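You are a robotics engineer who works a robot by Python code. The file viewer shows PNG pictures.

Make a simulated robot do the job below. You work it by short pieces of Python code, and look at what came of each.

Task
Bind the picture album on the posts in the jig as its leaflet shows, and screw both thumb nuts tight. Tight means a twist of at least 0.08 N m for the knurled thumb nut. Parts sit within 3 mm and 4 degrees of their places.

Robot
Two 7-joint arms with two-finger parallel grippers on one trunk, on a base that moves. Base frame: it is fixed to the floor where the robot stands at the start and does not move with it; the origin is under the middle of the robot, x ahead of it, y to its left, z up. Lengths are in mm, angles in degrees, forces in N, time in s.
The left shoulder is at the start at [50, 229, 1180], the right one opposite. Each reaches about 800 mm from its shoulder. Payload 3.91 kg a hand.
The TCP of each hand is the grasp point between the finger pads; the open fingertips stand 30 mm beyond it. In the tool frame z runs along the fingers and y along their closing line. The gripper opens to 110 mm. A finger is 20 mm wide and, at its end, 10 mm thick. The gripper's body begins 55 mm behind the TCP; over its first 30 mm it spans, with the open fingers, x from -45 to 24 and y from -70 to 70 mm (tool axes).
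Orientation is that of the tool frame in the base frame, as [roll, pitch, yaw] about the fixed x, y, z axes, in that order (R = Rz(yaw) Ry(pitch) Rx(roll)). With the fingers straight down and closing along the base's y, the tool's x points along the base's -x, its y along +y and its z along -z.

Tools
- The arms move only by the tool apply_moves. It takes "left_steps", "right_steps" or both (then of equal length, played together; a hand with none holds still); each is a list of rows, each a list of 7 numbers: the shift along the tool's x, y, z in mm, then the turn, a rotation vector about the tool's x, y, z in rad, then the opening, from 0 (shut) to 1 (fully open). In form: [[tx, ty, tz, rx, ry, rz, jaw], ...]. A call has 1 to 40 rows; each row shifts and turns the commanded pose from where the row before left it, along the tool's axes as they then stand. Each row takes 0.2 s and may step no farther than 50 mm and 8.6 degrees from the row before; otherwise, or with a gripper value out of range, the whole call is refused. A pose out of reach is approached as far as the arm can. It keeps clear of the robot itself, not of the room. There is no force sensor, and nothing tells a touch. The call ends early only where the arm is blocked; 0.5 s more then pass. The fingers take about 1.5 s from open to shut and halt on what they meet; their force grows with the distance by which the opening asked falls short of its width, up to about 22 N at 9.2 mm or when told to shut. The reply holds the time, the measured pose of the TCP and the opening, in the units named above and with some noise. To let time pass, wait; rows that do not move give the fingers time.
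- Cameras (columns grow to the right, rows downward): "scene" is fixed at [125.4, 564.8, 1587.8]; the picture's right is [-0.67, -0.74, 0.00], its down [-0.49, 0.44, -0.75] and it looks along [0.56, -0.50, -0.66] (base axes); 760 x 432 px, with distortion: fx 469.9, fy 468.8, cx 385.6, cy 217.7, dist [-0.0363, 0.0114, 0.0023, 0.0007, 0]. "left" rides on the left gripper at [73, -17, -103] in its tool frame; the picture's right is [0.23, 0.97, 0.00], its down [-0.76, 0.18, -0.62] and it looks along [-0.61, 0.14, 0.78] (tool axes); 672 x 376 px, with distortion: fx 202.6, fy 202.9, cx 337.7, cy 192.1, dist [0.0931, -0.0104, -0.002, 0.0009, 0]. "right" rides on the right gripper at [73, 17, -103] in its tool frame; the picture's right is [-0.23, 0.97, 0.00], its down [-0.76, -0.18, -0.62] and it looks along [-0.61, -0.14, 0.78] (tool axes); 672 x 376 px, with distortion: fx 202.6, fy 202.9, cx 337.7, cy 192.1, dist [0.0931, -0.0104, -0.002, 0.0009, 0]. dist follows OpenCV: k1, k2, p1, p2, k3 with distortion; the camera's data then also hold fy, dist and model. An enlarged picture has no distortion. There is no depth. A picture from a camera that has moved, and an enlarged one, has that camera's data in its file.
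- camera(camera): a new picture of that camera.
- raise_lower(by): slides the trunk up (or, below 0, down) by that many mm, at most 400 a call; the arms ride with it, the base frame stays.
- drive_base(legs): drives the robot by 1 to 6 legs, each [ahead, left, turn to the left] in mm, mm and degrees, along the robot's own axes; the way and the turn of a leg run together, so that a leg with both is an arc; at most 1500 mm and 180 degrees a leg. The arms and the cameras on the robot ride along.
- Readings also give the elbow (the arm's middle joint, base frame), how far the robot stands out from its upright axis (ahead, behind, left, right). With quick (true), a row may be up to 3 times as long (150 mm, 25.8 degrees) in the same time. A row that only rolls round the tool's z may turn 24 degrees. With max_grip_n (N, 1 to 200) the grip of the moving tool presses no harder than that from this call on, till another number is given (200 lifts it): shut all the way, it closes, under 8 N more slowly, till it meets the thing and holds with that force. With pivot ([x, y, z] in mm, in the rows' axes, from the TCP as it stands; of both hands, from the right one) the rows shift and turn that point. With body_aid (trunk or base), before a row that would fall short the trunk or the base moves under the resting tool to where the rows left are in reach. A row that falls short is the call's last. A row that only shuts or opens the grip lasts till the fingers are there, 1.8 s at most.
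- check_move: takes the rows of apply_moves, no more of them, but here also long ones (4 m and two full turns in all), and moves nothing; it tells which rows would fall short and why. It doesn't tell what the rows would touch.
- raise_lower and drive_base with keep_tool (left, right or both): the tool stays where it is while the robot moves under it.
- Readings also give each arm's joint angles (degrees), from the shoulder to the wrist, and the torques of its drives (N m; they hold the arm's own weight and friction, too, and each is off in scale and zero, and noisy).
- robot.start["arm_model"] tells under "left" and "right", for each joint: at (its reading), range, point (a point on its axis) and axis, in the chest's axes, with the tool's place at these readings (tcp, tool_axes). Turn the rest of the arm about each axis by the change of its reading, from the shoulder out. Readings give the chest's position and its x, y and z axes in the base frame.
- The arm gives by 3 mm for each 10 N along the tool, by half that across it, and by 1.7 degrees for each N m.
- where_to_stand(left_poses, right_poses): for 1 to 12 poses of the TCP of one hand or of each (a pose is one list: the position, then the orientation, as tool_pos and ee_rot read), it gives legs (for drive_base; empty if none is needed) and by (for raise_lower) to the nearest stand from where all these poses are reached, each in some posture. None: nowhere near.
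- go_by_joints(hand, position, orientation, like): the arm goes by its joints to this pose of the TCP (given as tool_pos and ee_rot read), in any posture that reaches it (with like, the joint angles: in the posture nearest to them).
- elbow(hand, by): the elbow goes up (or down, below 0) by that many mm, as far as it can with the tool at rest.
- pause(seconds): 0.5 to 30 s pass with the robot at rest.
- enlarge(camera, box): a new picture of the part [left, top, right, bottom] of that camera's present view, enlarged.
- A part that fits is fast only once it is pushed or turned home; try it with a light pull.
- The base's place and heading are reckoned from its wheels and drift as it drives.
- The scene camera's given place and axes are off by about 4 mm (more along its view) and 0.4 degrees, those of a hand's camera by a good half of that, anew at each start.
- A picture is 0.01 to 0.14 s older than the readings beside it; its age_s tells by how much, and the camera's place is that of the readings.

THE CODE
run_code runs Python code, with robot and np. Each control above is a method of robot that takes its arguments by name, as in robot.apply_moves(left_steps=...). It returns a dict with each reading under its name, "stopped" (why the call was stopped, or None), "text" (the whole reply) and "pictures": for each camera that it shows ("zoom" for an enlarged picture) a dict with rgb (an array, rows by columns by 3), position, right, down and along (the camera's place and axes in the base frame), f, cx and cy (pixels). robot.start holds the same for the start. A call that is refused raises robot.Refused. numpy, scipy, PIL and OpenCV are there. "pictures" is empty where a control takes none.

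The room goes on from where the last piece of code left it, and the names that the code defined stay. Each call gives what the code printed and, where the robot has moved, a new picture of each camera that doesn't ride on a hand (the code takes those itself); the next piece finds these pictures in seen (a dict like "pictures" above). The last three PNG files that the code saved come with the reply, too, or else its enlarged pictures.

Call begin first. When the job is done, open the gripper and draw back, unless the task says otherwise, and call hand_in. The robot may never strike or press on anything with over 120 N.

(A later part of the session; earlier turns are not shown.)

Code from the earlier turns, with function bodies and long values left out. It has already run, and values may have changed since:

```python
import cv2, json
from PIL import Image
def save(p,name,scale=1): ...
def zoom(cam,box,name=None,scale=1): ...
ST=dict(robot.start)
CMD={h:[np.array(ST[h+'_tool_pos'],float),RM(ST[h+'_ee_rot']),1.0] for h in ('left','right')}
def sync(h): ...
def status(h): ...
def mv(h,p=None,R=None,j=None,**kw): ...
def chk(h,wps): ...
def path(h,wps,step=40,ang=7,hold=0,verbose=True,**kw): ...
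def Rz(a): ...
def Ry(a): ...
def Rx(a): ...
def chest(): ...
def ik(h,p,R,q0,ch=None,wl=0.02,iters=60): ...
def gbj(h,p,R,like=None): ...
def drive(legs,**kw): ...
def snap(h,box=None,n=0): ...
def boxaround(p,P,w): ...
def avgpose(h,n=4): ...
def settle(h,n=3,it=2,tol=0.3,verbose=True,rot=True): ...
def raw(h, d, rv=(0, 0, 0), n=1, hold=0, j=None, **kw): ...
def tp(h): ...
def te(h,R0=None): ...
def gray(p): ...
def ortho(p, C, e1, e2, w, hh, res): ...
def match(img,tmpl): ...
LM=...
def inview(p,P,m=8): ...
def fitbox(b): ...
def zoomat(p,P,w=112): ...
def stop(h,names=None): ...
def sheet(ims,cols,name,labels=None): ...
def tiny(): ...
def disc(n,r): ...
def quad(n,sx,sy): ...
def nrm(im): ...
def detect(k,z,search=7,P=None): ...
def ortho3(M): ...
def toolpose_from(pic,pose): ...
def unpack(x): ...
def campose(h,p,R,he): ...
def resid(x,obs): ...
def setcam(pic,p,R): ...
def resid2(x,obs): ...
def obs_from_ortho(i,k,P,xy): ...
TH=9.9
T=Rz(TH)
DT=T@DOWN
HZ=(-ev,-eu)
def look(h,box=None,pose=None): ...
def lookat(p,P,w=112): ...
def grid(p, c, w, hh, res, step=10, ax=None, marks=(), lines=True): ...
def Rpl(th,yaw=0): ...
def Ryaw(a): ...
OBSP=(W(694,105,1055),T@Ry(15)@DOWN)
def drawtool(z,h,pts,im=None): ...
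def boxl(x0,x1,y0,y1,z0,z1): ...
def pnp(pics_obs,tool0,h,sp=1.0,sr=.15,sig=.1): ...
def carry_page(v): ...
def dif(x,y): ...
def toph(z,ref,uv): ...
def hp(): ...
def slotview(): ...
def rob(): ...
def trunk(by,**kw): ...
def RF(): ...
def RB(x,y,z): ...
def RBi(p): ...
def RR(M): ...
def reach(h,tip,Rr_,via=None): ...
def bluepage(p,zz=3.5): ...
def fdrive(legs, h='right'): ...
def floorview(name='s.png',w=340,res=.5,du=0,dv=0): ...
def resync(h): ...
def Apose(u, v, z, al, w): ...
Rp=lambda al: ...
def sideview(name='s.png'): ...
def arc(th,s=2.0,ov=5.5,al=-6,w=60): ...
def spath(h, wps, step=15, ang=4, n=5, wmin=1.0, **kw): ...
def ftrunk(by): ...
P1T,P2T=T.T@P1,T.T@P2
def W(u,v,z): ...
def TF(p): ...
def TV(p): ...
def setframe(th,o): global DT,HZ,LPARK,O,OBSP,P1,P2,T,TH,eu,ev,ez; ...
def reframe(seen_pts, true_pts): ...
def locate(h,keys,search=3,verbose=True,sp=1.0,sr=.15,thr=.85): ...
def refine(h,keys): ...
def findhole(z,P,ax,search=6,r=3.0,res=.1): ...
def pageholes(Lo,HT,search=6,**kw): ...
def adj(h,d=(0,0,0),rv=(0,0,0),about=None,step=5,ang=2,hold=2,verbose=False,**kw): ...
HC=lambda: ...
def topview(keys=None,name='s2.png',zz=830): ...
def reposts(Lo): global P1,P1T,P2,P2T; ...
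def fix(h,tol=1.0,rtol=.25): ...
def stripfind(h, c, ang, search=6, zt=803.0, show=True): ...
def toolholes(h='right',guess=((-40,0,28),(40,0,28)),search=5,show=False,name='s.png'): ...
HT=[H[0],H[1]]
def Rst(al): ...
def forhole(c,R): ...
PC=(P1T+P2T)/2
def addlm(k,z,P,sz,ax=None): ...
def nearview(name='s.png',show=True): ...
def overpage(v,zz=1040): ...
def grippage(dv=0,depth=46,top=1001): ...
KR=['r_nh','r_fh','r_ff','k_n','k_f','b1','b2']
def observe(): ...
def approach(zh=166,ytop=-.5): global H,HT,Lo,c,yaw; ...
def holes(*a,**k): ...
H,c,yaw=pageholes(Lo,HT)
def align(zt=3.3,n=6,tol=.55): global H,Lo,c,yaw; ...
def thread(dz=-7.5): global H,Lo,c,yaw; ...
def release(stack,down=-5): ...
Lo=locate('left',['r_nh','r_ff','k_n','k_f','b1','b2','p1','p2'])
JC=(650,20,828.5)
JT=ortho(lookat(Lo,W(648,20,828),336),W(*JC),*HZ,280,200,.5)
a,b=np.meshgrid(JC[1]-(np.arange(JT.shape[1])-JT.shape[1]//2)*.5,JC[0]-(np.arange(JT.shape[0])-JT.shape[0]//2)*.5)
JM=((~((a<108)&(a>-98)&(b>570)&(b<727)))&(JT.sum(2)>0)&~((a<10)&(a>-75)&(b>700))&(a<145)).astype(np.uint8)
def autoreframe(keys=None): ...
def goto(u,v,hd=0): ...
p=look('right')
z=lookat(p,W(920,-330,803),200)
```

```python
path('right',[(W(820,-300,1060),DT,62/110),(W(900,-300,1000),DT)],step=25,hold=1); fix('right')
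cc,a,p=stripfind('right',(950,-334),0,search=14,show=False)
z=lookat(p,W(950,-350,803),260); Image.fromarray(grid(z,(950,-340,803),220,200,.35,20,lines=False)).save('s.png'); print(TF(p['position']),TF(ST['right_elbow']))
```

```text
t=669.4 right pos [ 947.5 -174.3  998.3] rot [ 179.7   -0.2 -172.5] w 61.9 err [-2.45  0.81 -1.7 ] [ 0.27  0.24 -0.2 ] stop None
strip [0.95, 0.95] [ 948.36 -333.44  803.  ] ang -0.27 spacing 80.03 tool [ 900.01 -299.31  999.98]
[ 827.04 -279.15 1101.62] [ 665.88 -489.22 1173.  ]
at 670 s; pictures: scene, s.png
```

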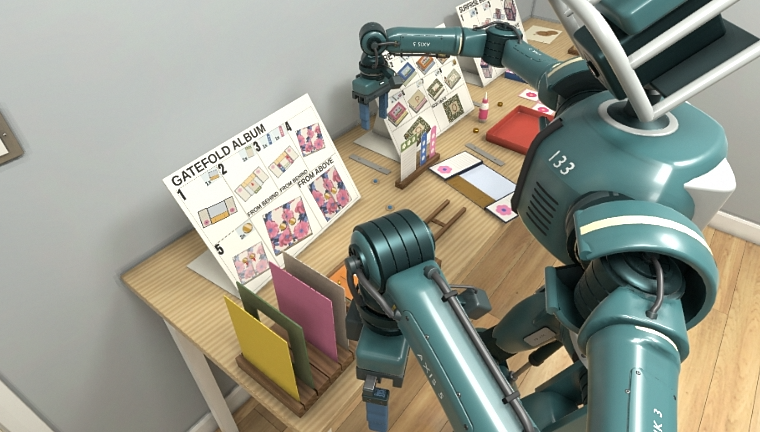

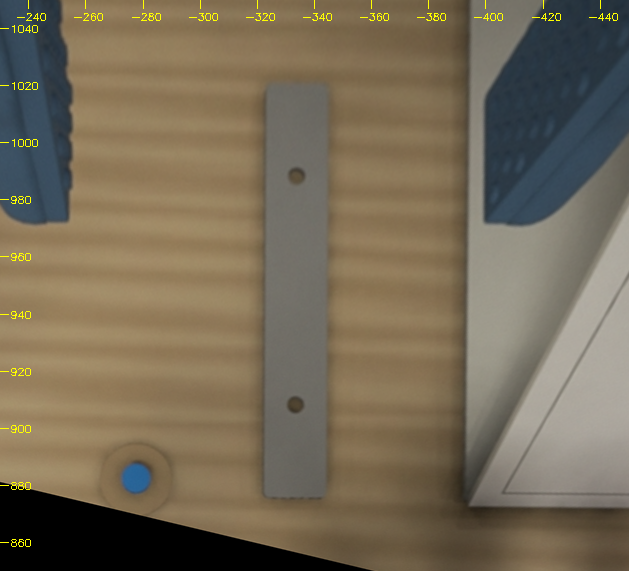

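```python
def touchdown(yoff=0,z0=834):
    p0=TF(CMD['right'][0]); zt=look('right')['tool'][0][2]; adj('right',(0,0,z0-zt),step=6)
    H,ms=toolholes(guess=((-40,yoff,tp('right')[2]-803),(40,yoff,tp('right')[2]-803)),search=7)
    for k in range(6):
        zl=H[:,2].mean(); print(round(TF(CMD['right'][0])[2],1),tp('right'),H.mean(0),ms)
        if zl<27.4: break
        adj('right',(0,0,-max(.8,min(zl-27.0,3))),hold=1); H,ms=toolholes(guess=H)
    tiny(); return H
mv('right',W(948.4,-318,900),Ryaw(-.27),step=15,hold=1); fix('right')
mv('right',W(948.4,-318,850),step=10,hold=1)
cc,a,p=stripfind('right',(948.4,-333.4),0,show=False)
d=cc[:2]+[0,15.5]-TF(p['tool'][0])[:2]; print(d); adj('right',(d[0],d[1],-6))
H=touchdown(-15.5)
save(zoom('scene',[320,80,440,200]),'z1.png',1.3)
```

```text
t=672.0 right pos [ 999.7 -185.5  896.9] rot [-179.9    0.2 -172.4] w 61.9 err [-0.62  0.96 -3.1 ] [-0.07 -0.21  0.17] stop None
t=674.1 right pos [1002.4 -186.3  851.4] rot [-179.8    0.1 -172.9] w 61.9 err [2.08 0.16 1.4 ] [-0.19 -0.12 -0.33] stop None
strip [0.96, 0.86] [ 948.1  -332.93  803.  ] ang -0.25 spacing 79.98 tool [ 950.71 -317.95  851.36]
[-2.61  0.53]
831.3 [ 947.49 -317.82  834.1 ] [ -1.39 -15.48  30.84] [0.97, 0.97]
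828.3 [ 947.93 -319.08  831.1 ] [ -0.85 -14.66  27.71] [0.94, 0.94]
827.5 [ 948.28 -318.73  829.2 ] [ -0.79 -15.    26.99] [0.97, 0.96]
at 678 s; pictures: scene, t.png, z1.png
```

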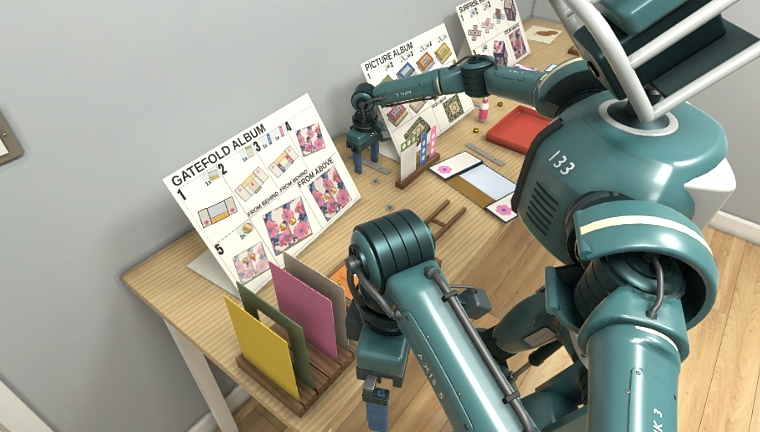

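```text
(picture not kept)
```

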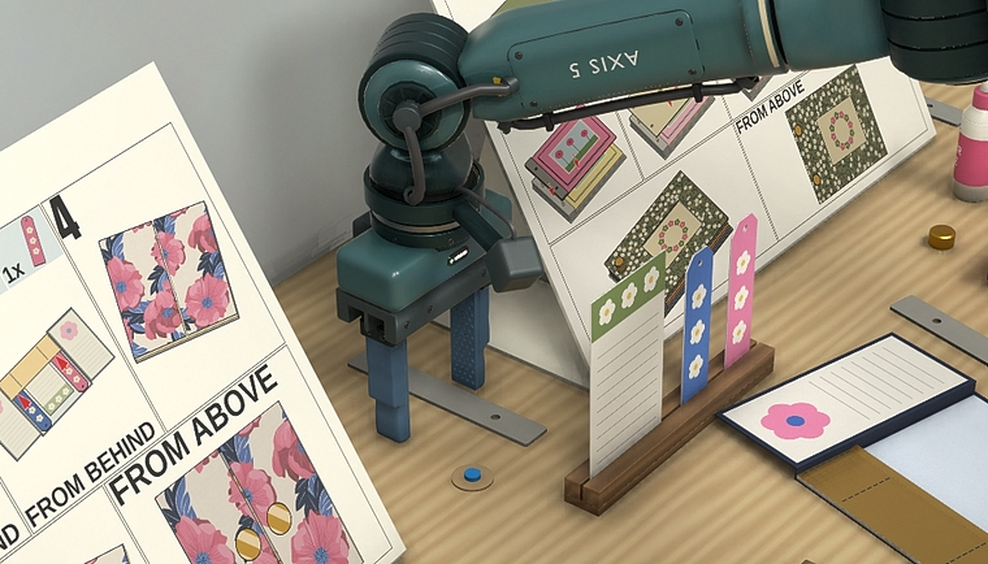

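```python
def closestrip(w0):
    global HT
    ws=list(np.arange(w0-4,23,-4))
    if ws: path('right',[(None,None,w/110) for w in ws],verbose=False)
    mv('right',None,None,0.0,hold=4,max_grip_n=14,verbose=False)
    adj('right',(0,0,12),step=3); status('right')
    H,ms=toolholes(guess=((-40,0,27),(40,0,27)),show=True); print(H,ms); HT=[H[0],H[1]]
    return 20<ST['right_gripper_width']<23 and H[0,2]<28.5
ok=closestrip(62)
ok=ok and spath('right',[(W(945,-300,900),None),(W(930,-295,990),None),(W(760,-230,1000),DT)],step=20,n=6,wmin=15)
```

```text
t=683.8 right pos [1000.1 -187.6  844. ] rot [-179.9    0.1 -172.9] w 21.2 err [ 2.44 -1.31  4.54] [-0.09 -0.11 -0.33] stop None
[[-40.9   -0.55  27.01]
 [ 39.1   -0.43  27.01]] [0.85, 0.98]
w [21.2, 21.2, 21.2, 21.2]
t=689.3 right pos [ 806.7 -122.4 1000.9] rot [-180.    -0.1 -172.5] w 21.2 err [4.87 2.11 0.9 ] [-0.01  0.1  -0.2 ] stop None
at 689 s; pictures: scene, s.png
```

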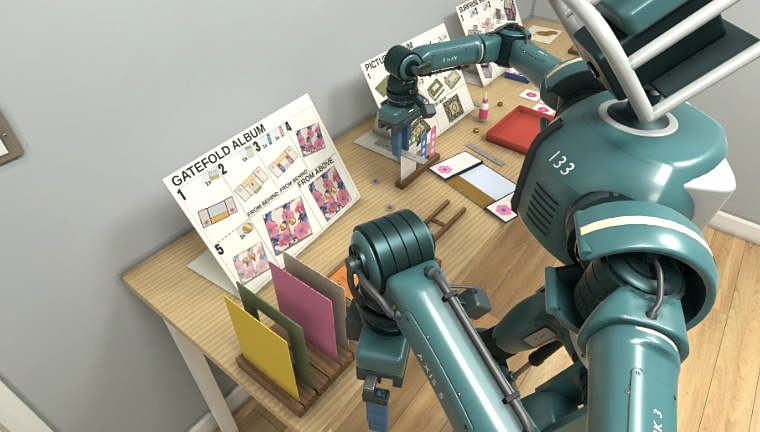

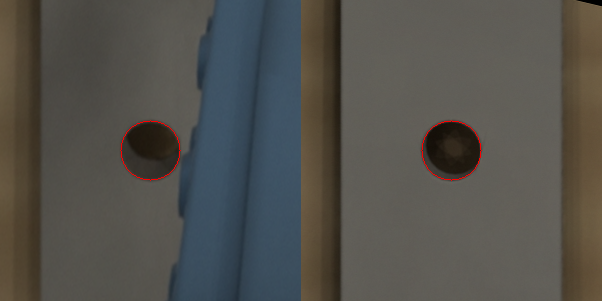

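```python
def home(v=172):
    (u0,v0),h0=rob()
    if abs(h0)>3: fdrive([[0,0,float(-h0)]])
    goto(217,v)
    resync('left'); path('left',[(W(560,300,1100),DT),(W(694,95,1070),OBSP[1])],verbose=False)
    autoreframe(); Lo=locate('left',KR); reposts(Lo)
    path('left',[(W(560,300,1100),DT),(RB(300,330,1100),DT)],verbose=False); tiny()
home()
```

```text
None (array([ 267.01, -128.6 ]), np.float64(0.39730245309315837)) 1179.0
t=691.1 right pos [ 744.7 -332.3 1000.1] rot [180.   -0.1 162.6] w 21.2 err [4.44 0.4  0.1 ] [ 0.03  0.1  -0.19] stop None
None (array([221.36, 184.44]), np.float64(0.19730245309315908)) 1179.1
t=694.4 right pos [ 654.8  -35.1 1000.8] rot [-179.8   -0.1  162.3] w 21.2 err [3.34 0.31 0.8 ] [-0.16  0.16 -0.14] stop None
coarse 0.93 -0.75 [ 0.47 -2.51  0.  ]
reframe 0.35 shift at pts [0.21 0.61] res [0.05 0.09 0.15 0.07 0.08 0.1  0.08]
(array([219.72, 183.87]), np.float64(0.6924542408139791))
loc left ['r_nh', 'r_fh', 'r_ff', 'k_n', 'k_f', 'b1', 'b2'] corr [ 0.08 -0.01  0.03  0.    0.02 -0.  ] res [0.01 0.04 0.14 0.07 0.03 0.06 0.02]
p1 0.97 [608.6   91.87 852.5 ]
p2 0.8 [688.66  91.82 852.32]
at 702 s; pictures: scene, t.png
```

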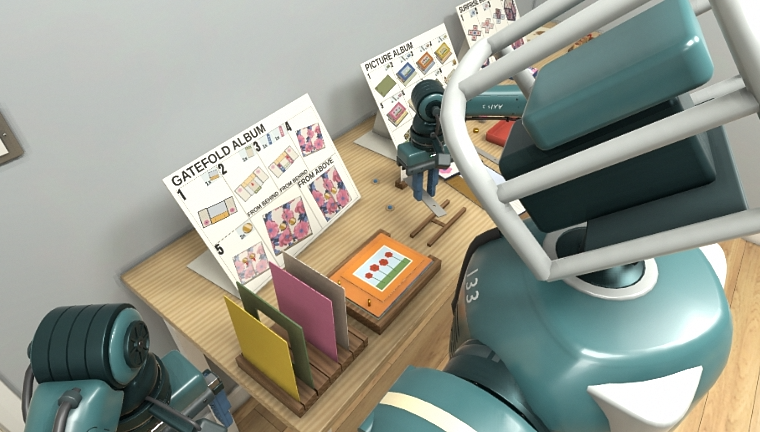

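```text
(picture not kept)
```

```python
def stripover():
    global HT,PC,p,z
    resync('right'); PC=(P1T+P2T)/2
    spath('right',[(W(650,0,930),DT),forhole(PC+[0,0,20],DT)],step=20,ang=6,n=6,wmin=15)
    fix('right',.5,.12); H,ms=toolholes(guess=HT); print(H,ms); HT=[H[0],H[1]]
    tpz,R=look('right')['tool']; dv=TV(R@(HT[0]-HT[1])); e=PC-TF(tpz+R@HC()); yw=np.degrees(dv[1]/80)-np.degrees((P2T-P1T)[1]/80)
    adj('right',(e[0],e[1],e[2]+7),(0,0,-yw),HC(),step=3)
    p,z=nearview(); status('right')
stripover()
```

```text
w [21.2, 21.2, 21.2]
t=705.7 right pos [647.9 178.6 899.3] rot [-180.     0.2 -172.8] w 21.2 err [-0.7   0.87 -0.12] [ 0.03 -0.2  -0.11] stop None
[[-40.93  -0.53  27.06]
 [ 39.07  -0.48  27.06]] [0.92, 0.98]
near hole [609.47  92.38 859.42] height over tip 6.9 dir [80.   -0.11  0.15] cam [575.57 112.37 988.35]
t=707.7 right pos [648.9 178.2 887.4] rot [-180.     0.2 -172.8] w 21.2 err [0.55 0.13 0.8 ] [ 0.03 -0.2  -0.14] stop None
at 708 s; pictures: scene, s.png
```

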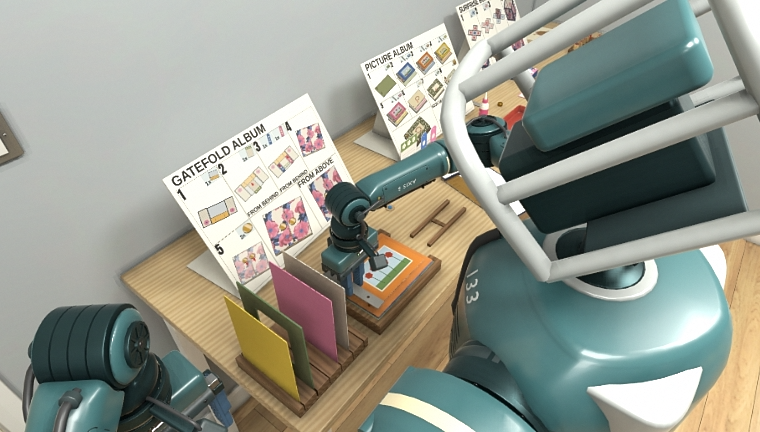

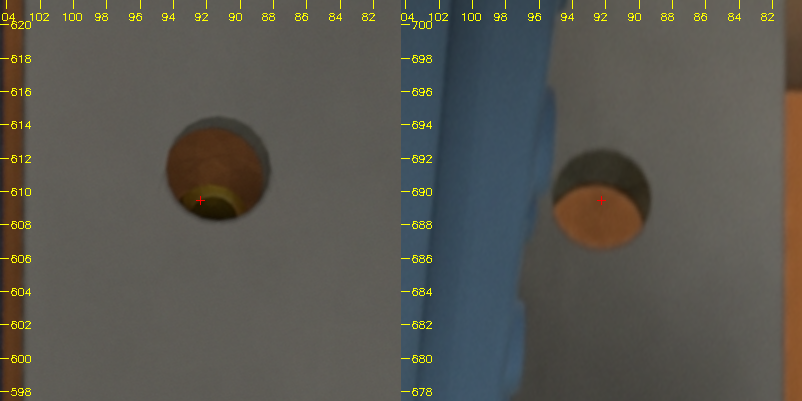

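```python
adj('right',(-1.2,-.6,-3),step=2)
p,z=nearview(); status('right')
```

```text
near hole [608.2   92.41 856.33] height over tip 3.8 dir [80.   -0.12  0.19] cam [574.24 112.46 985.23]
t=708.6 right pos [647.8 178.7 883.3] rot [-180.     0.2 -172.8] w 21.2 err [ 0.57  1.38 -0.3 ] [ 0.03 -0.2  -0.14] stop None
at 709 s; pictures: scene, s.png
```

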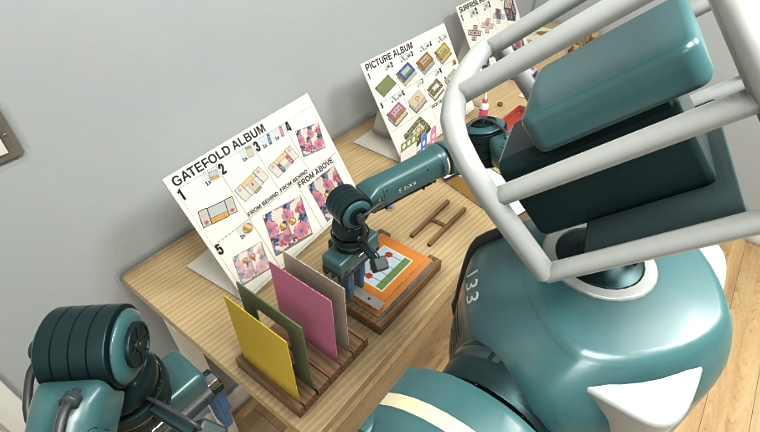

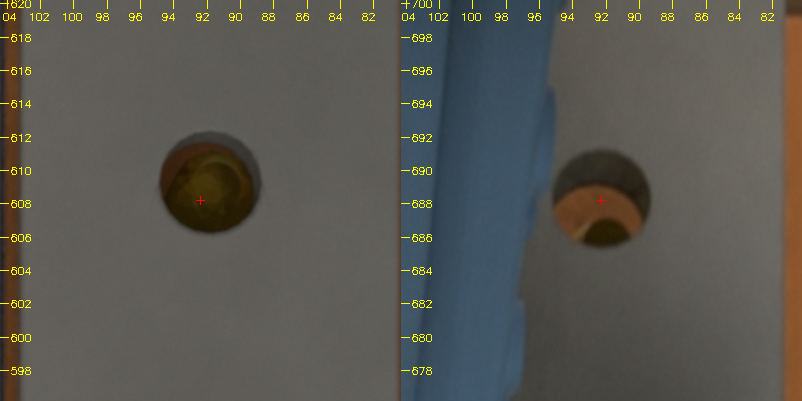

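```python
adj('right',(.55,-.75,-1),step=2,hold=1)
adj('right',(0,0,-7),step=1.5)
p,z=nearview(); status('right'); print(ST['right_joint torques'])
```

```text
near hole [607.31  91.48 848.43] height over tip -4.1 dir [80.   -0.16  0.17] cam [573.39 111.61 977.33]
t=710.6 right pos [647.3 177.9 875.6] rot [-180.     0.2 -172.8] w 21.2 err [-0.57  1.25  0.  ] [ 0.03 -0.2  -0.14] stop None
[7.95, 1.31, 5.28, 1.88, -0.03, -0.1, 0.06]
at 711 s; pictures: scene, s.png
```

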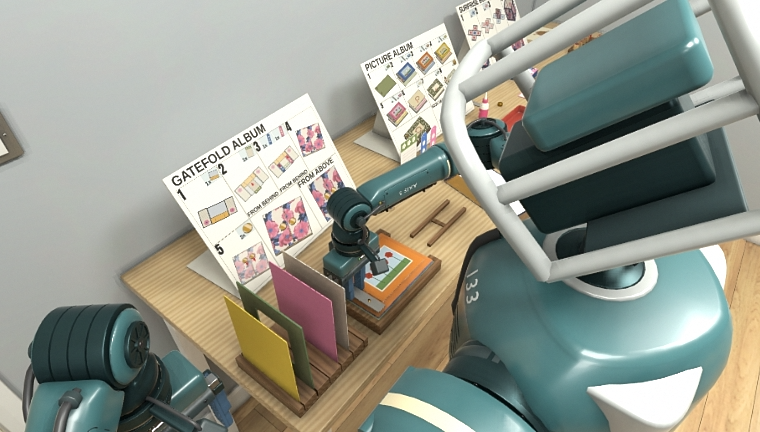

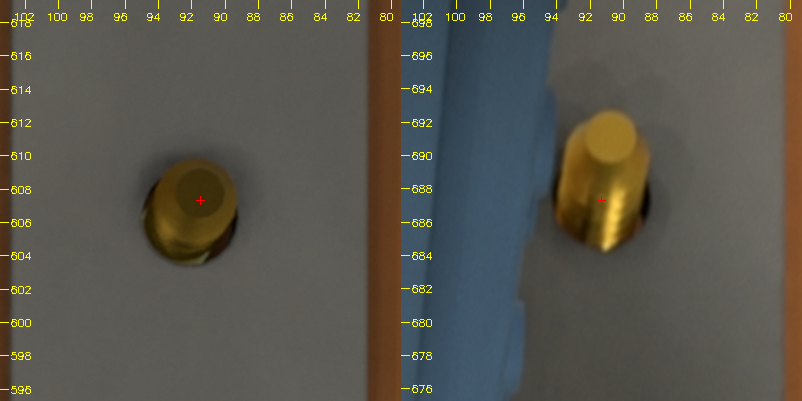

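```python
def dropstrip(dz):
    adj('right',(0,0,dz),step=2); status('right')
    mv('right',None,None,32/110,hold=3,max_grip_n=200,verbose=False)
    adj('right',(0,0,35),step=8,hold=0)
    mv('right',W(630,20,980),DT,step=20,verbose=False)
    save(zoom('scene',[340,262,400,325]),'z1.png',1)
dropstrip(-8.5)
mv('left',RB(230,430,1100),DT)
print(chk('right',[(W(630,60,1070),DT),(W(647,317,1070),DT),(W(647,317,985),DT),(W(647,317,1200),DT),(W(647,0,1200),DT)]))
```

```text
t=712.1 right pos [646.9 177.1 868.6] rot [-180.     0.2 -172.8] w 21.2 err [-0.97  0.45  1.5 ] [ 0.03 -0.2  -0.14] stop None
t=717.6 left pos [ 380.4  674.  1095.5] rot [-179.7    0.2 -173.1] w 109.9 err [-0.9   6.21 -4.5 ] [-0.27 -0.24 -0.41] stop None
every row is in reach
at 718 s; pictures: scene, z1.png
```

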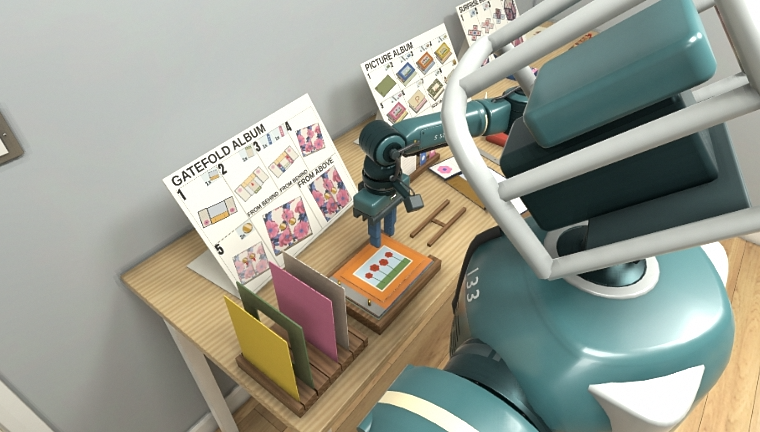

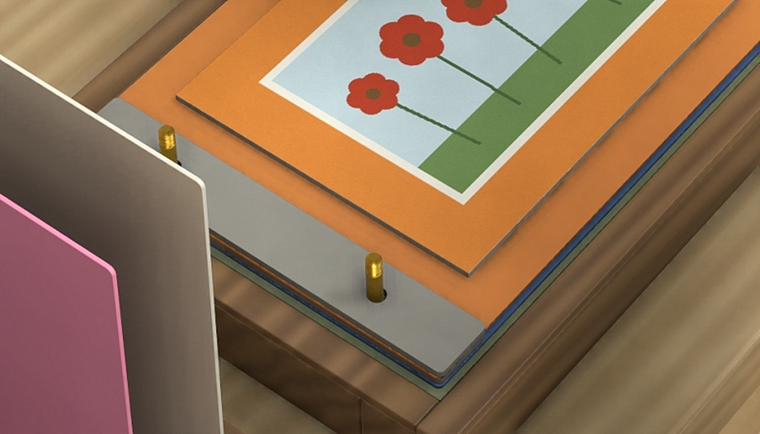

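```python
overpage(317)
```

```text
tool [ 646.66  316.2  1039.61]
at 721 s; pictures: scene, s.png
```

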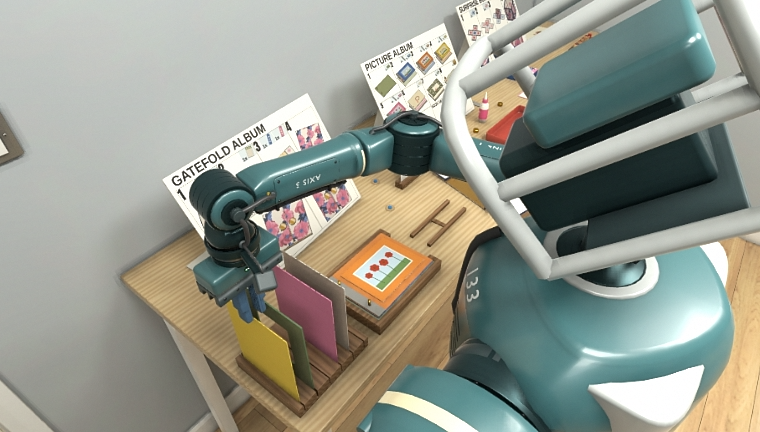

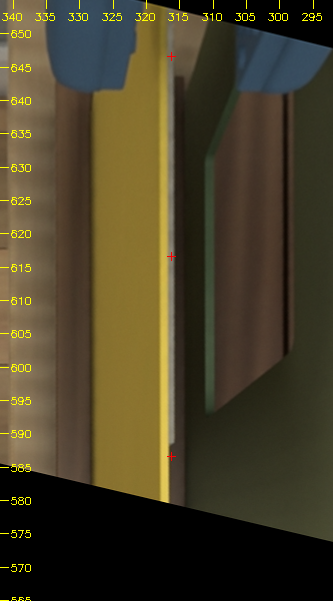

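```python
mv('right',None,None,10/110,hold=2)
ok=grippage(.4)
ok=ok and spath('right',[(W(647,317,1205),DT)],step=16)
ok=ok and spath('right',[(W(660,40,1205),DT)],step=14)
ok=ok and spath('right',[(W(655,-40,1055),Ryaw(-20))],step=14,ang=3.5)
ok=ok and spath('right',[(W(655,-90,1055),Ryaw(-179.9))],step=14,ang=4)
ok=ok and spath('right',[(W(648,-120,1020),Rpl(50)),(W(648,-130,940),Rpl(10))],step=12,ang=3.5)
print(ST['right_joint angles'])
```

```text
t=722.4 right pos [ 619.2  399.6 1039.3] rot [ 178.9   -0.2 -172.7] w 10.2 err [-0.18 -0.89 -0.7 ] [ 0.07  0.21 -0.01] stop None
t=725.6 right pos [617.6 402.5 983.5] rot [ 179.5    0.  -172.6] w 2.8 err [-1.72  1.61 -1.5 ] [-0.5  -0.06  0.09] stop None
w [2.8]
t=727.1 right pos [ 619.1  401.4 1015.1] rot [ 179.    -0.1 -172.7] w 2.8 err [-0.29  1.01 -1.9 ] [-0.01  0.1  -0.01] stop None
w [2.8, 2.8, 2.8]
t=730.8 right pos [ 616.7  402.1 1204.5] rot [-179.9    0.1 -172.8] w 2.8 err [-2.68  1.61 -0.5 ] [-0.09 -0.11 -0.11] stop None
w [2.8, 2.8, 2.8, 2.8]
t=736.4 right pos [ 667.4  126.4 1204.8] rot [ 180.     0.1 -172.6] w 2.8 err [-0.1 -1.  -0.2] [ 0.01 -0.1   0.09] stop None
w [2.8, 2.8, 2.8]
t=740.2 right pos [ 673.9   47.4 1055.6] rot [179.9   0.  167.4] w 2.8 err [ 1.18 -0.01  0.6 ] [ 0.1  -0.02  0.09] stop None
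w [2.8, 2.8, 2.8, 2.8, 2.8, 2.8, 2.8, 2.8]
t=751.3 right pos [ 678.6   -0.8 1054.7] rot [-179.9    0.2    7.3] w 2.8 err [-0.48  1.38 -0.3 ] [ 0.07  0.21 -0.11] stop None
w [2.8, 2.8, 2.8, 2.8, 2.8]
t=758.3 right pos [675.  -40.2 941.2] rot [-99.9   0.    7.1] w 2.8 err [-2.22  2.55  1.2 ] [ 0.1   0.01 -0.21] stop None
[73.5, 69.0, -107.8, 75.9, -1.7, 78.0, -32.5]
at 758 s; pictures: scene
```

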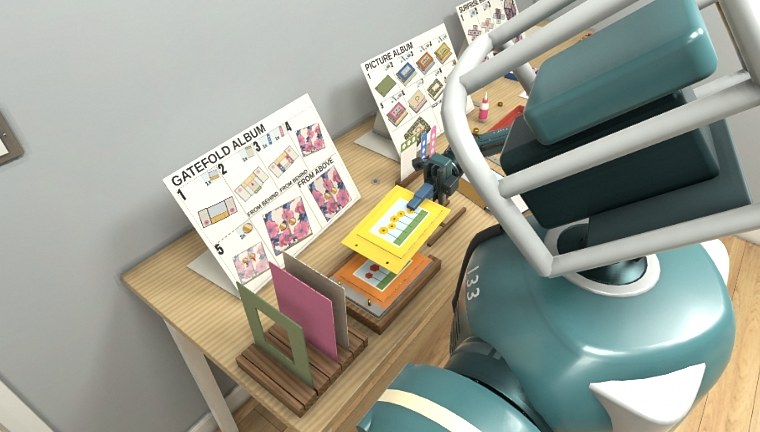

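```python
resync('left'); Lo=observe()
approach()
if align(): thread()
```

```text
loc left ['r_nh', 'r_fh', 'k_n', 'k_f', 'b1', 'b2'] corr [-0.07 -0.12 -0.81  0.   -0.06  0.03] res [0.04 0.04 0.05 0.07 0.02 0.01]
p1 0.97 [608.37  91.83 852.5 ]
p2 0.92 [688.37  91.82 852.32]
holes [0.99, 0.99] centre err [ -2.07 -57.3   59.06] yaw err 0.23
[array([-40.92,   0.75, 165.48]), array([ 39.08,   0.78, 165.49])]
holes [0.83, 0.84] centre err [-0.02  0.54 10.5 ] yaw err -0.19
loc left ['r_nh', 'r_fh', 'k_n', 'k_f', 'b1', 'b2'] corr [-0.43 -0.23 -0.86  0.01  0.   -0.02] res [0.08 0.08 0.06 0.06 0.02 0.02]
holes [0.84, 0.85] centre err [-0.07 -0.85  2.44] yaw err 0.23
t=767.0 right pos [670.9  14.1 882.6] rot [-100.1    0.1    7.1] w 2.8 err [-1.27  0.27 -0.64] [-0.11  0.09 -0.24] stop None
holes [0.85, 0.85] centre err [0.2  0.7  2.96] yaw err 0.21
holes [0.85, 0.85] centre err [ 0.53 -0.17  3.59] yaw err -0.25
holes [0.86, 0.85] centre err [-0.64 -0.22  3.82] yaw err -0.28
holes [0.85, 0.85] centre err [ 0.61 -0.18  3.08] yaw err 0.31
holes [0.84, 0.84] centre err [0.85 1.28 2.29] yaw err 0.33
holes [0.86, 0.85] centre err [-0.7  -0.19  3.83] yaw err -0.21
at 771 s; pictures: scene, s.png
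```

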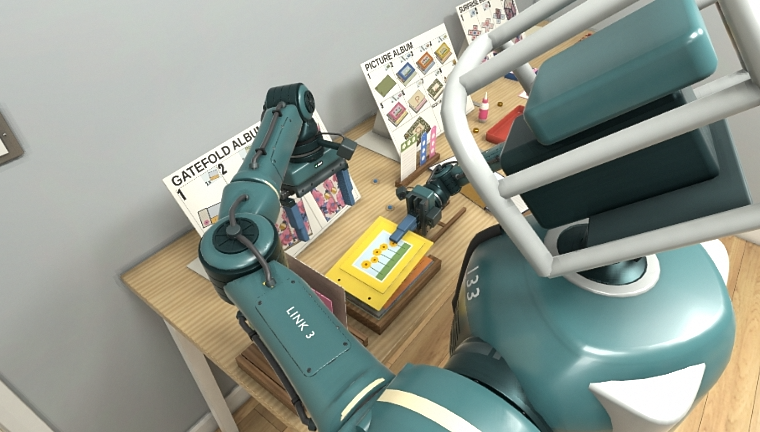

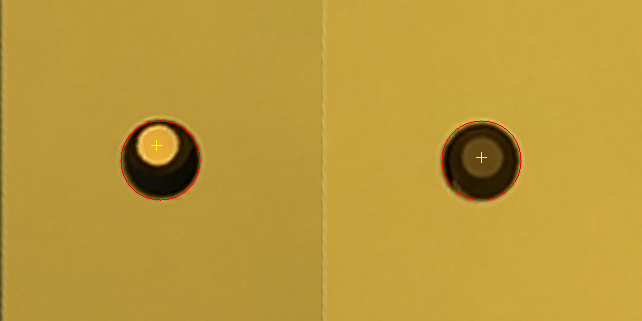

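```python
thread()
```

```text
holes [0.68, 0.75] centre err [-0.02 -0.42 -3.41] yaw err -0.41
t=772.9 right pos [672.3  14.9 878.4] rot [-100.2    0.     7.5] w 2.8 err [-0.23  1.34  1.53] [-0.2  -0.03 -0.22] stop None
[6.85, 4.75, 3.91, 0.84, 0.93, 0.49, -0.02]
at 773 s; pictures: scene, s.png
```

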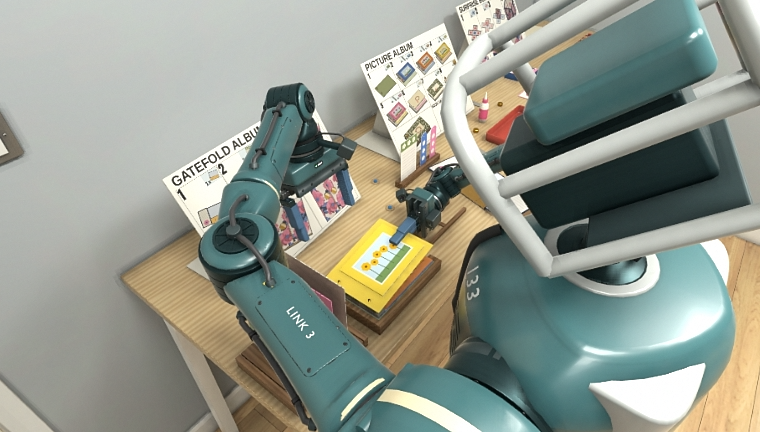

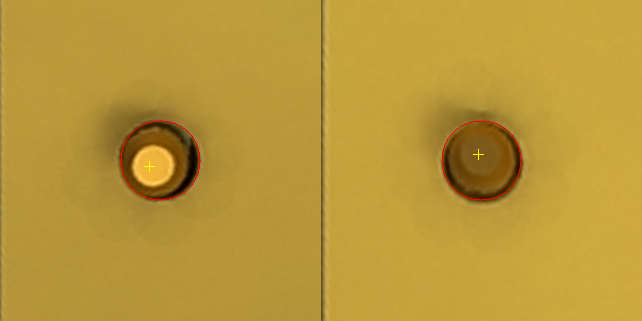

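```python
Lo=release(836,down=-4)
```

```text
TCP z 873.1143497733838
wmax 40.84131933681983
t=777.5 right pos [671.4  13.  873.5] rot [-100.     0.     7.4] w 20.1 err [-1.11 -0.78  0.63] [ 0.   -0.   -0.32] stop None
t=781.6 right pos [680.6 -48.2 874.1] rot [-99.9   0.1   7.5] w 41.5 err [ 0.21 -0.48  1.23] [ 0.09  0.11 -0.22] stop None
loc left ['r_nh', 'r_fh', 'r_ff', 'k_n', 'k_f', 'b1', 'b2'] corr [-0.31 -0.3  -0.69  0.01  0.04 -0.01] res [0.04 0.04 0.11 0.07 0.09 0.05 0.02]
at 783 s; pictures: scene, z1.png, s2.png
```

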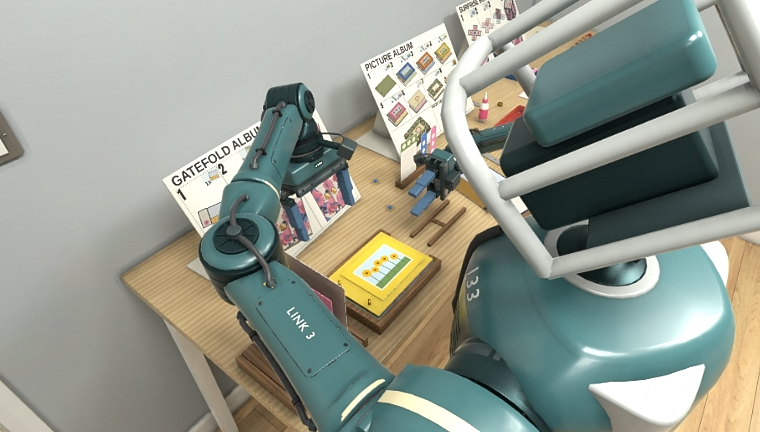

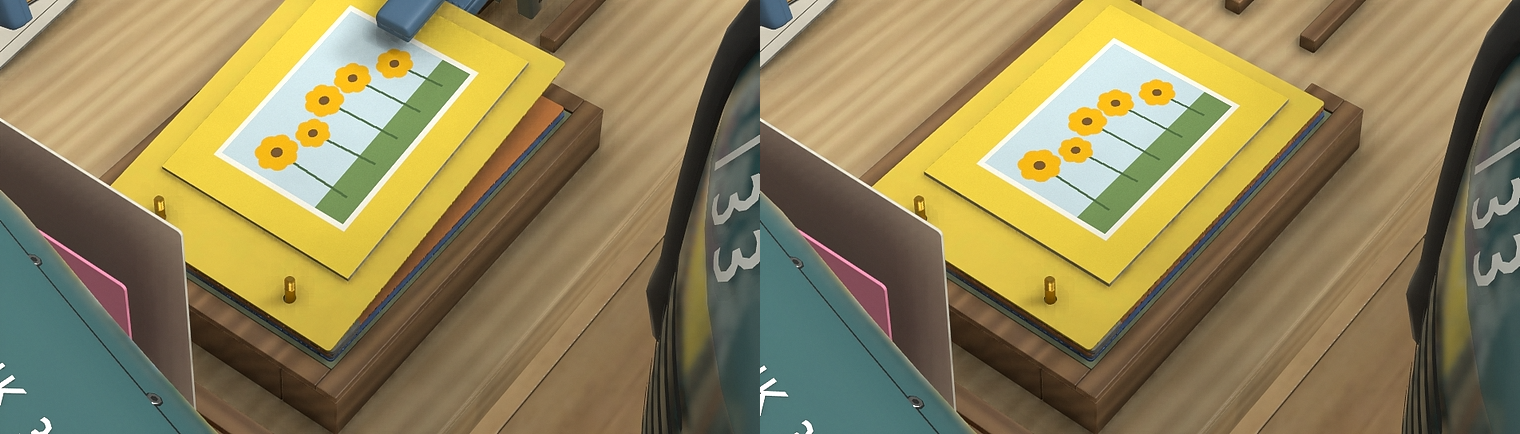

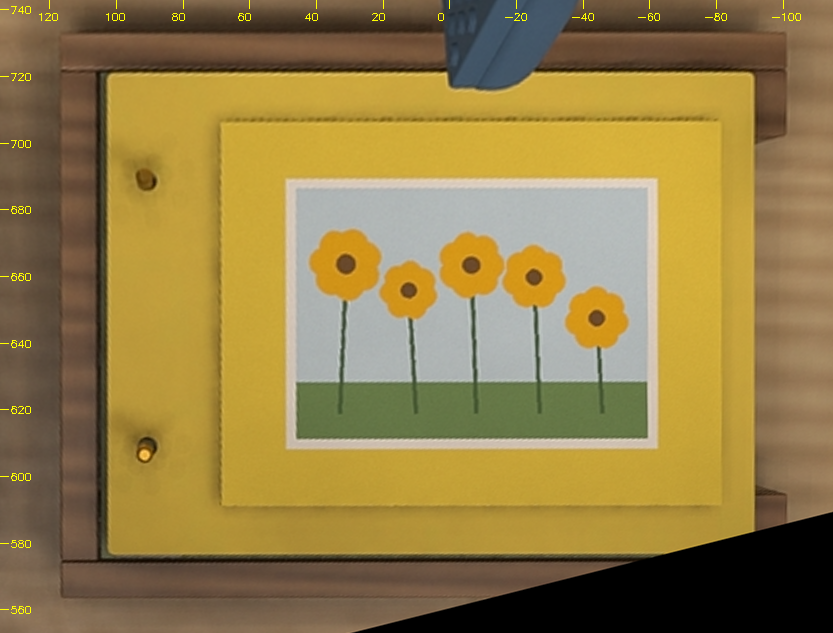

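```python
def tuck():
    path('left',[(W(560,300,1100),DT),(RB(300,330,1100),DT)],verbose=False)
    path('right',[(W(640,-130,1040),Rpl(50)),(W(620,-100,1080),Ryaw(-179),1.0),(W(620,-80,1080),Ryaw(-90)),(W(620,-80,1080),DT)],step=30,verbose=False)
tuck()
goto(220,-380); resync('right')
mv('right',W(690,-620,1060),DT); print(ST['right_joint angles'])
p=look('right'); save(p,'r.png',1.5)
Image.fromarray(grid(lookat(p,W(800,-720,803),450),(800,-720,803),520,400,.5,20,lines=False)).save('s.png')
```

```text
None (array([ 221.3 , -409.15]), np.float64(0.5924542408139795)) 1182.4
t=799.3 right pos [ 721.6 -579.2 1081.2] rot [-179.9    0.  -172.8] w 110.1 err [-0.88  0.21  1.2 ] [-0.1  -0.01 -0.19] stop None
t=800.4 right pos [ 780.4 -521.4 1058.6] rot [-179.8   -0.1 -172.8] w 110.1 err [-0.81  2.03 -1.4 ] [-0.21  0.07 -0.11] stop None
[106.0, 47.1, -98.9, 100.5, -78.7, 91.1, -126.5]
at 800 s; pictures: scene, r.png, s.png
```

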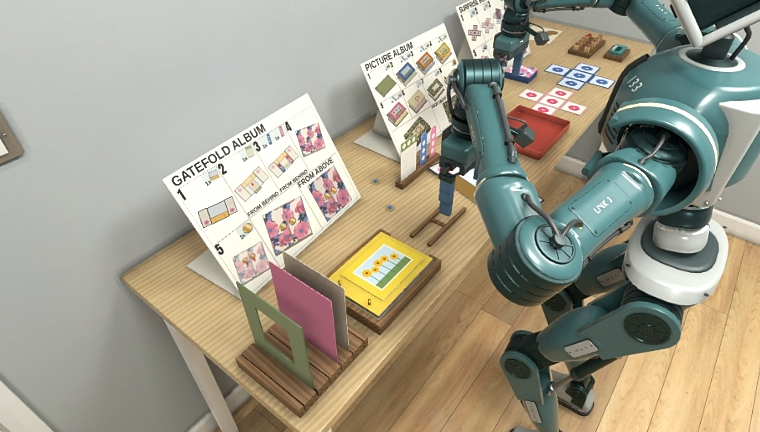

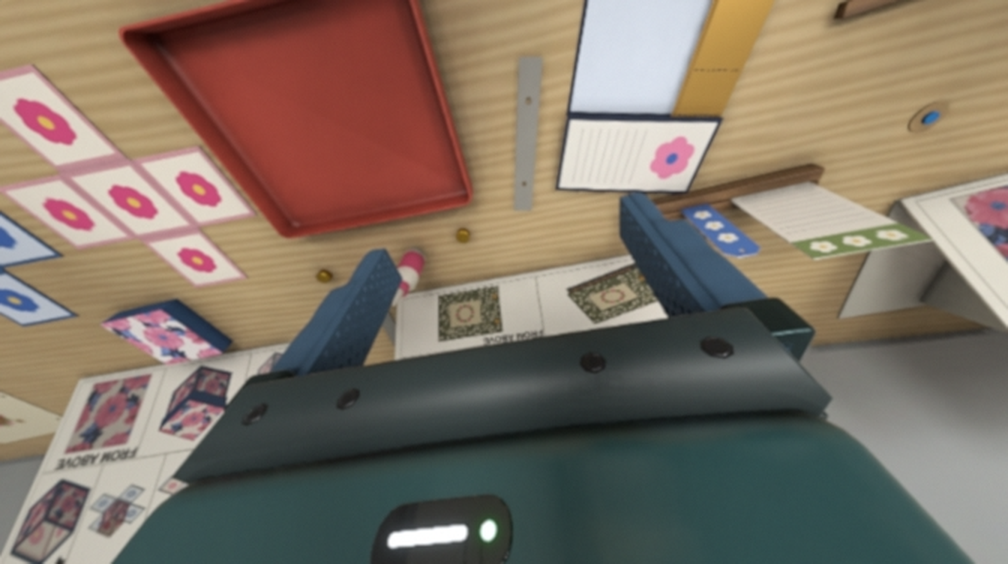

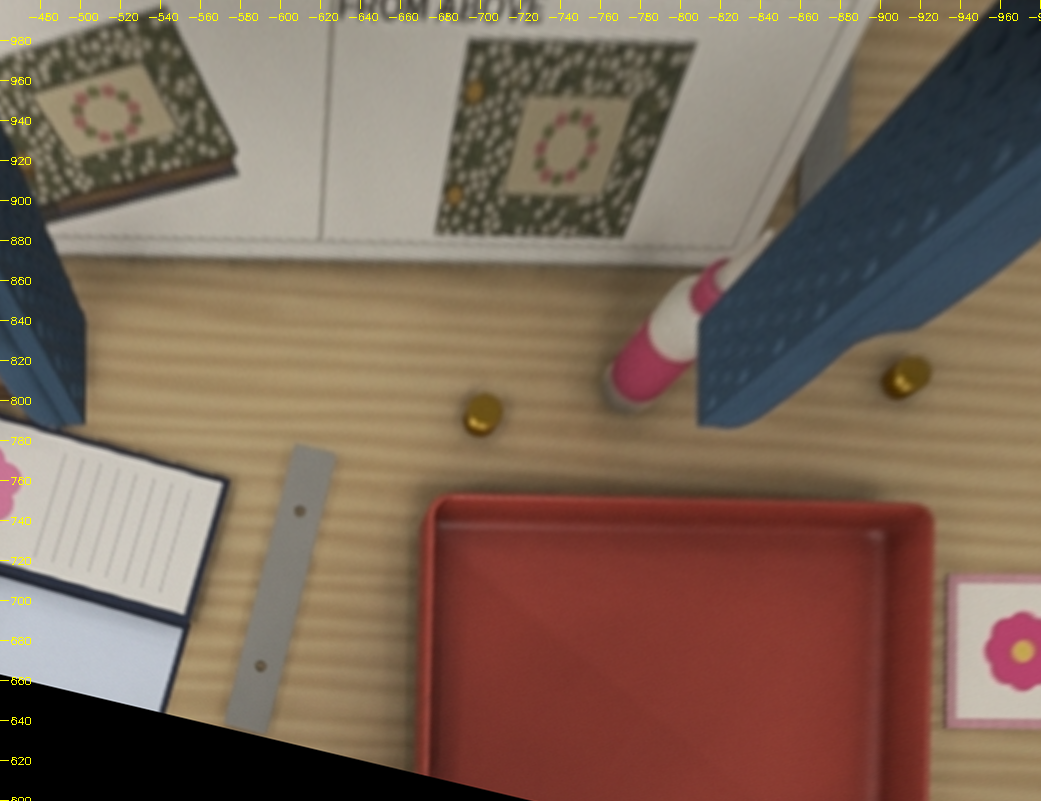

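```python
cc,a,p=stripfind('right',(706,-600),-14,show=False)
path('right',[(W(cc[0],cc[1],920),Ryaw(a),36/110),(W(cc[0],cc[1],852),)],step=20,hold=1); fix('right')
cc,a,p=stripfind('right',cc[:2],a,show=False)
d=cc[:2]-TF(p['tool'][0])[:2]; print(d); adj('right',(d[0],d[1],-6))
H=touchdown(0)
ok=closestrip(36)
```

```text
strip [0.96, 0.95] [ 706.28 -599.66  803.  ] ang -14.18 spacing 79.95 tool [ 688.53 -618.51 1059.08]
t=803.1 right pos [ 794.  -499.9  854.9] rot [179.8   0.  173.1] w 36.0 err [-0.76  1.28  2.9 ] [ 0.2  -0.02 -0.03] stop None
strip [0.95, 0.93] [ 706.52 -599.8   803.  ] ang -14.26 spacing 80.46 tool [ 705.49 -599.94  851.96]
[1.04 0.14]
836.0 [ 707.04 -600.28  833.4 ] [ 1.24  0.5  29.24] [0.95, 0.94]
833.7 [ 707.38 -600.73  831.5 ] [ 1.2   0.52 28.16] [0.95, 0.94]
832.6 [ 707.03 -598.77  829.3 ] [ 1.16  0.48 26.81] [0.94, 0.93]
t=810.1 right pos [ 796.3 -500.5  840.3] rot [-179.9   -0.1  173. ] w 21.2 err [ 0.53  0.41 -4.27] [-0.09  0.11 -0.13] stop None
[[-39.12  -0.5   26.65]
 [ 40.88  -0.46  26.65]] [0.93, 0.99]
at 810 s; pictures: scene, t.png, s.png
```

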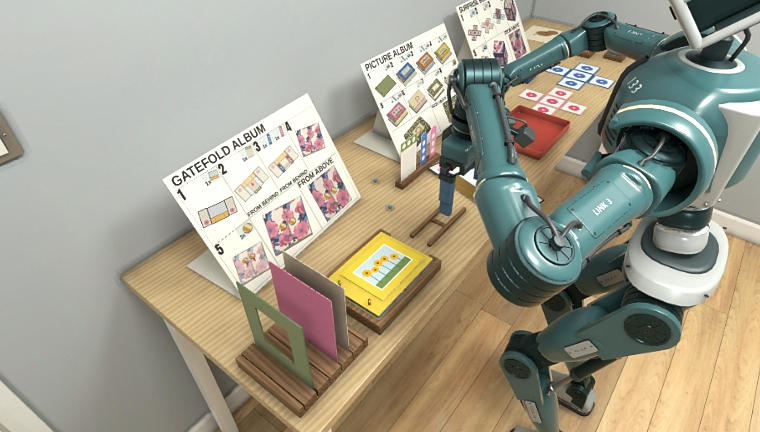

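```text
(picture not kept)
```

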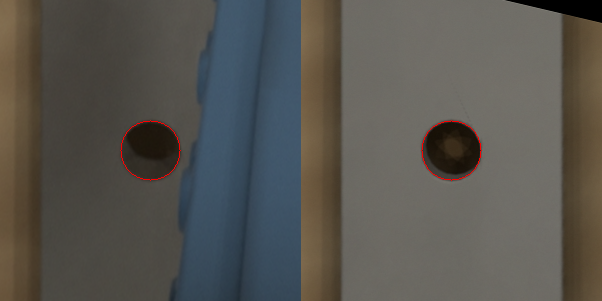

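```python
ok=ok and spath('right',[(W(706,-600,930),None),(RB(430,-300,1000),DT)],step=20,n=6,wmin=15)
if ok:
    home(140); stripover()
```

```text
w [21.2, 21.2]
t=813.6 right pos [ 754.6 -605.4  995.6] rot [-179.9    0.  -172.6] w 21.2 err [-1.59  3.39 -4.4 ] [-0.1  -0.01  0.09] stop None
None (array([214.95, 135.69]), np.float64(0.1924542408139791)) 1178.6
t=818.9 right pos [682.8 -68.  995.6] rot [-179.8   -0.1 -173. ] w 21.2 err [ 1.38  2.56 -4.4 ] [-0.21  0.07  0.05] stop None
coarse 0.93 -0.75 [  5.84 -12.58  -0.  ]
reframe -0.22 shift at pts [-1.05 -0.1 ] res [0.61 0.5  0.36 0.6  0.6  0.64 1.3 ]
(array([207.87, 140.84]), np.float64(1.1637211794989781))
loc left ['r_nh', 'r_fh', 'r_ff', 'k_n', 'k_f', 'b1', 'b2'] corr [-0.39  0.87  0.72 -0.11 -0.03 -0.  ] res [0.03 0.04 0.12 0.05 0.08 0.05 0.03]
p1 0.98 [608.25  91.56 852.5 ]
p2 0.79 [688.32  91.66 852.32]
w [21.2, 21.2, 21.2]
t=829.8 right pos [655.9 168.  897.1] rot [-179.9    0.4 -173.6] w 21.2 err [-1.89  1.76 -1.96] [-0.06 -0.41  0.06] stop None
[[-39.15  -0.47  26.67]
 [ 40.85  -0.48  26.67]] [0.94, 0.98]
near hole [607.09  91.72 860.61] height over tip 8.1 dir [80.    0.13 -0.65] cam [576.2  111.74 989.45]
t=831.8 right pos [657.3 166.1 887.8] rot [ 179.9   -0.4 -173.6] w 21.2 err [ 0.91 -0.36  1.29] [ 0.05  0.41 -0.09] stop None
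at 832 s; pictures: scene, t.png, s.png
```

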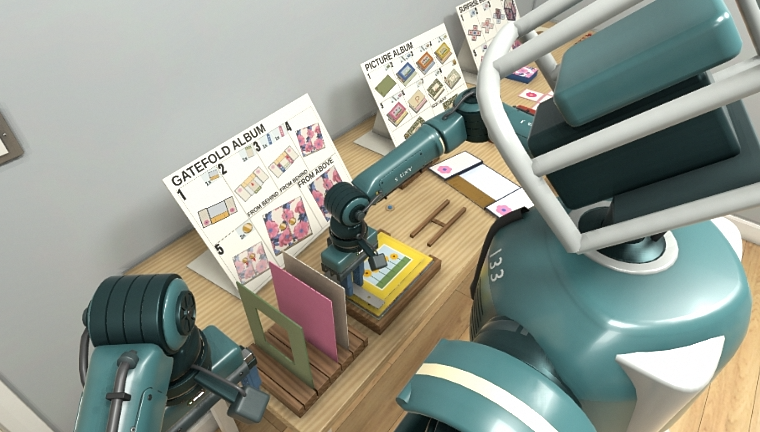

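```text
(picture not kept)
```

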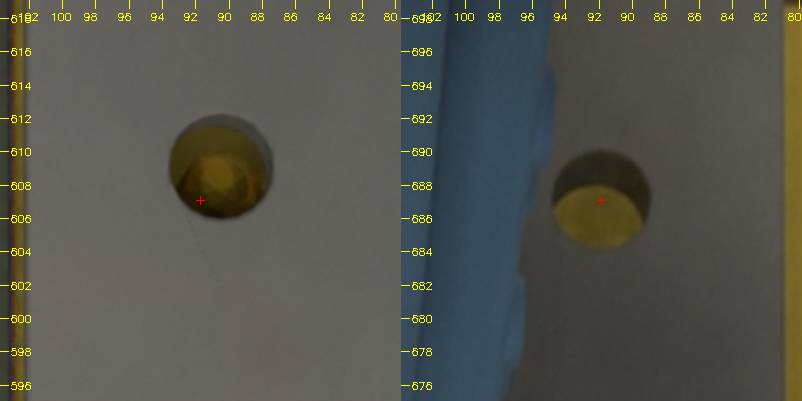

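```python
adj('right',(.8,-1.1,-3.8),(0,-.2,0),HC(),step=2)
p,z=nearview(); status('right')
```

```text
near hole [609.25  88.45 857.26] height over tip 4.8 dir [80.    0.08 -0.57] cam [578.26 108.44 986.07]
t=832.9 right pos [659.6 163.  884. ] rot [ 179.9   -0.4 -173.6] w 21.2 err [ 2.39 -2.44  1.28] [ 0.03  0.61 -0.09] stop None
at 833 s; pictures: scene, s.png
```

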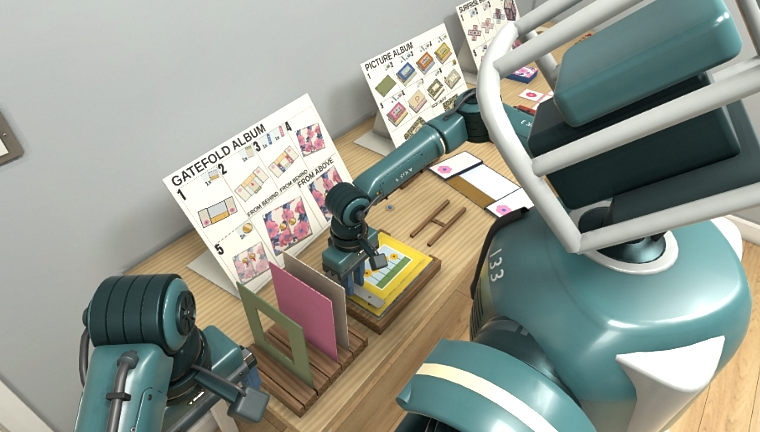

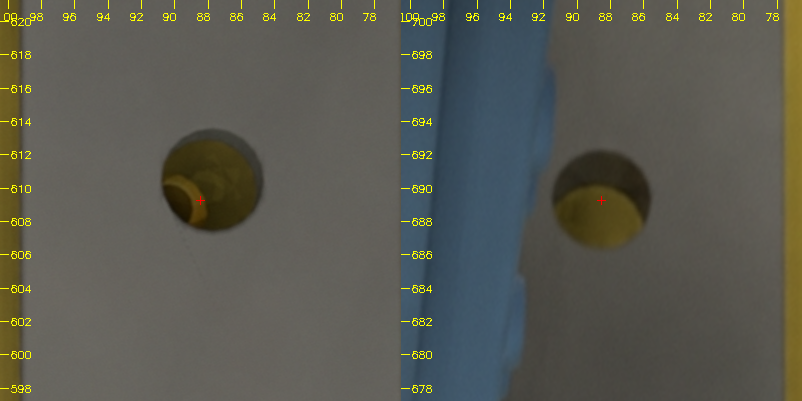

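```python
adj('right',(-.4,1.4,-.7),step=2)
p,z=nearview(); status('right')
```

```text
near hole [609.34  89.73 855.7 ] height over tip 3.2 dir [80.    0.07 -0.57] cam [578.35 109.67 984.52]
t=833.6 right pos [659.7 164.  882.3] rot [ 179.9   -0.4 -173.6] w 21.2 err [ 3.04 -2.79  0.28] [ 0.03  0.61 -0.09] stop None
at 834 s; pictures: scene, s.png
```

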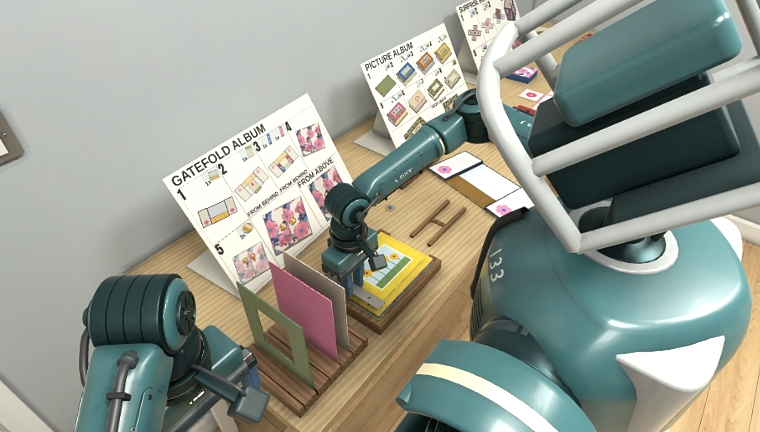

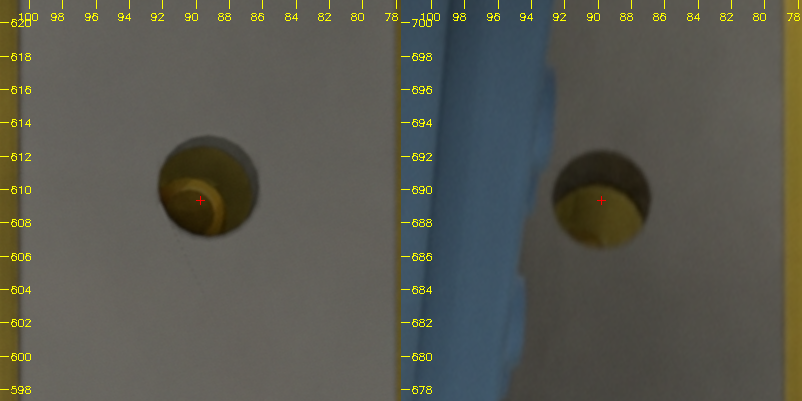

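```python
adj('right',(-.65,.7,0),step=2)
p,z=nearview(); status('right')
```

```text
near hole [609.96  90.69 856.05] height over tip 3.6 dir [80.    0.15 -0.52] cam [578.86 110.57 984.85]
t=834.3 right pos [659.5 166.2 882.8] rot [ 179.9   -0.4 -173.6] w 21.2 err [ 3.57 -1.22  0.78] [ 0.03  0.61 -0.09] stop None
at 834 s; pictures: scene, s.png
```

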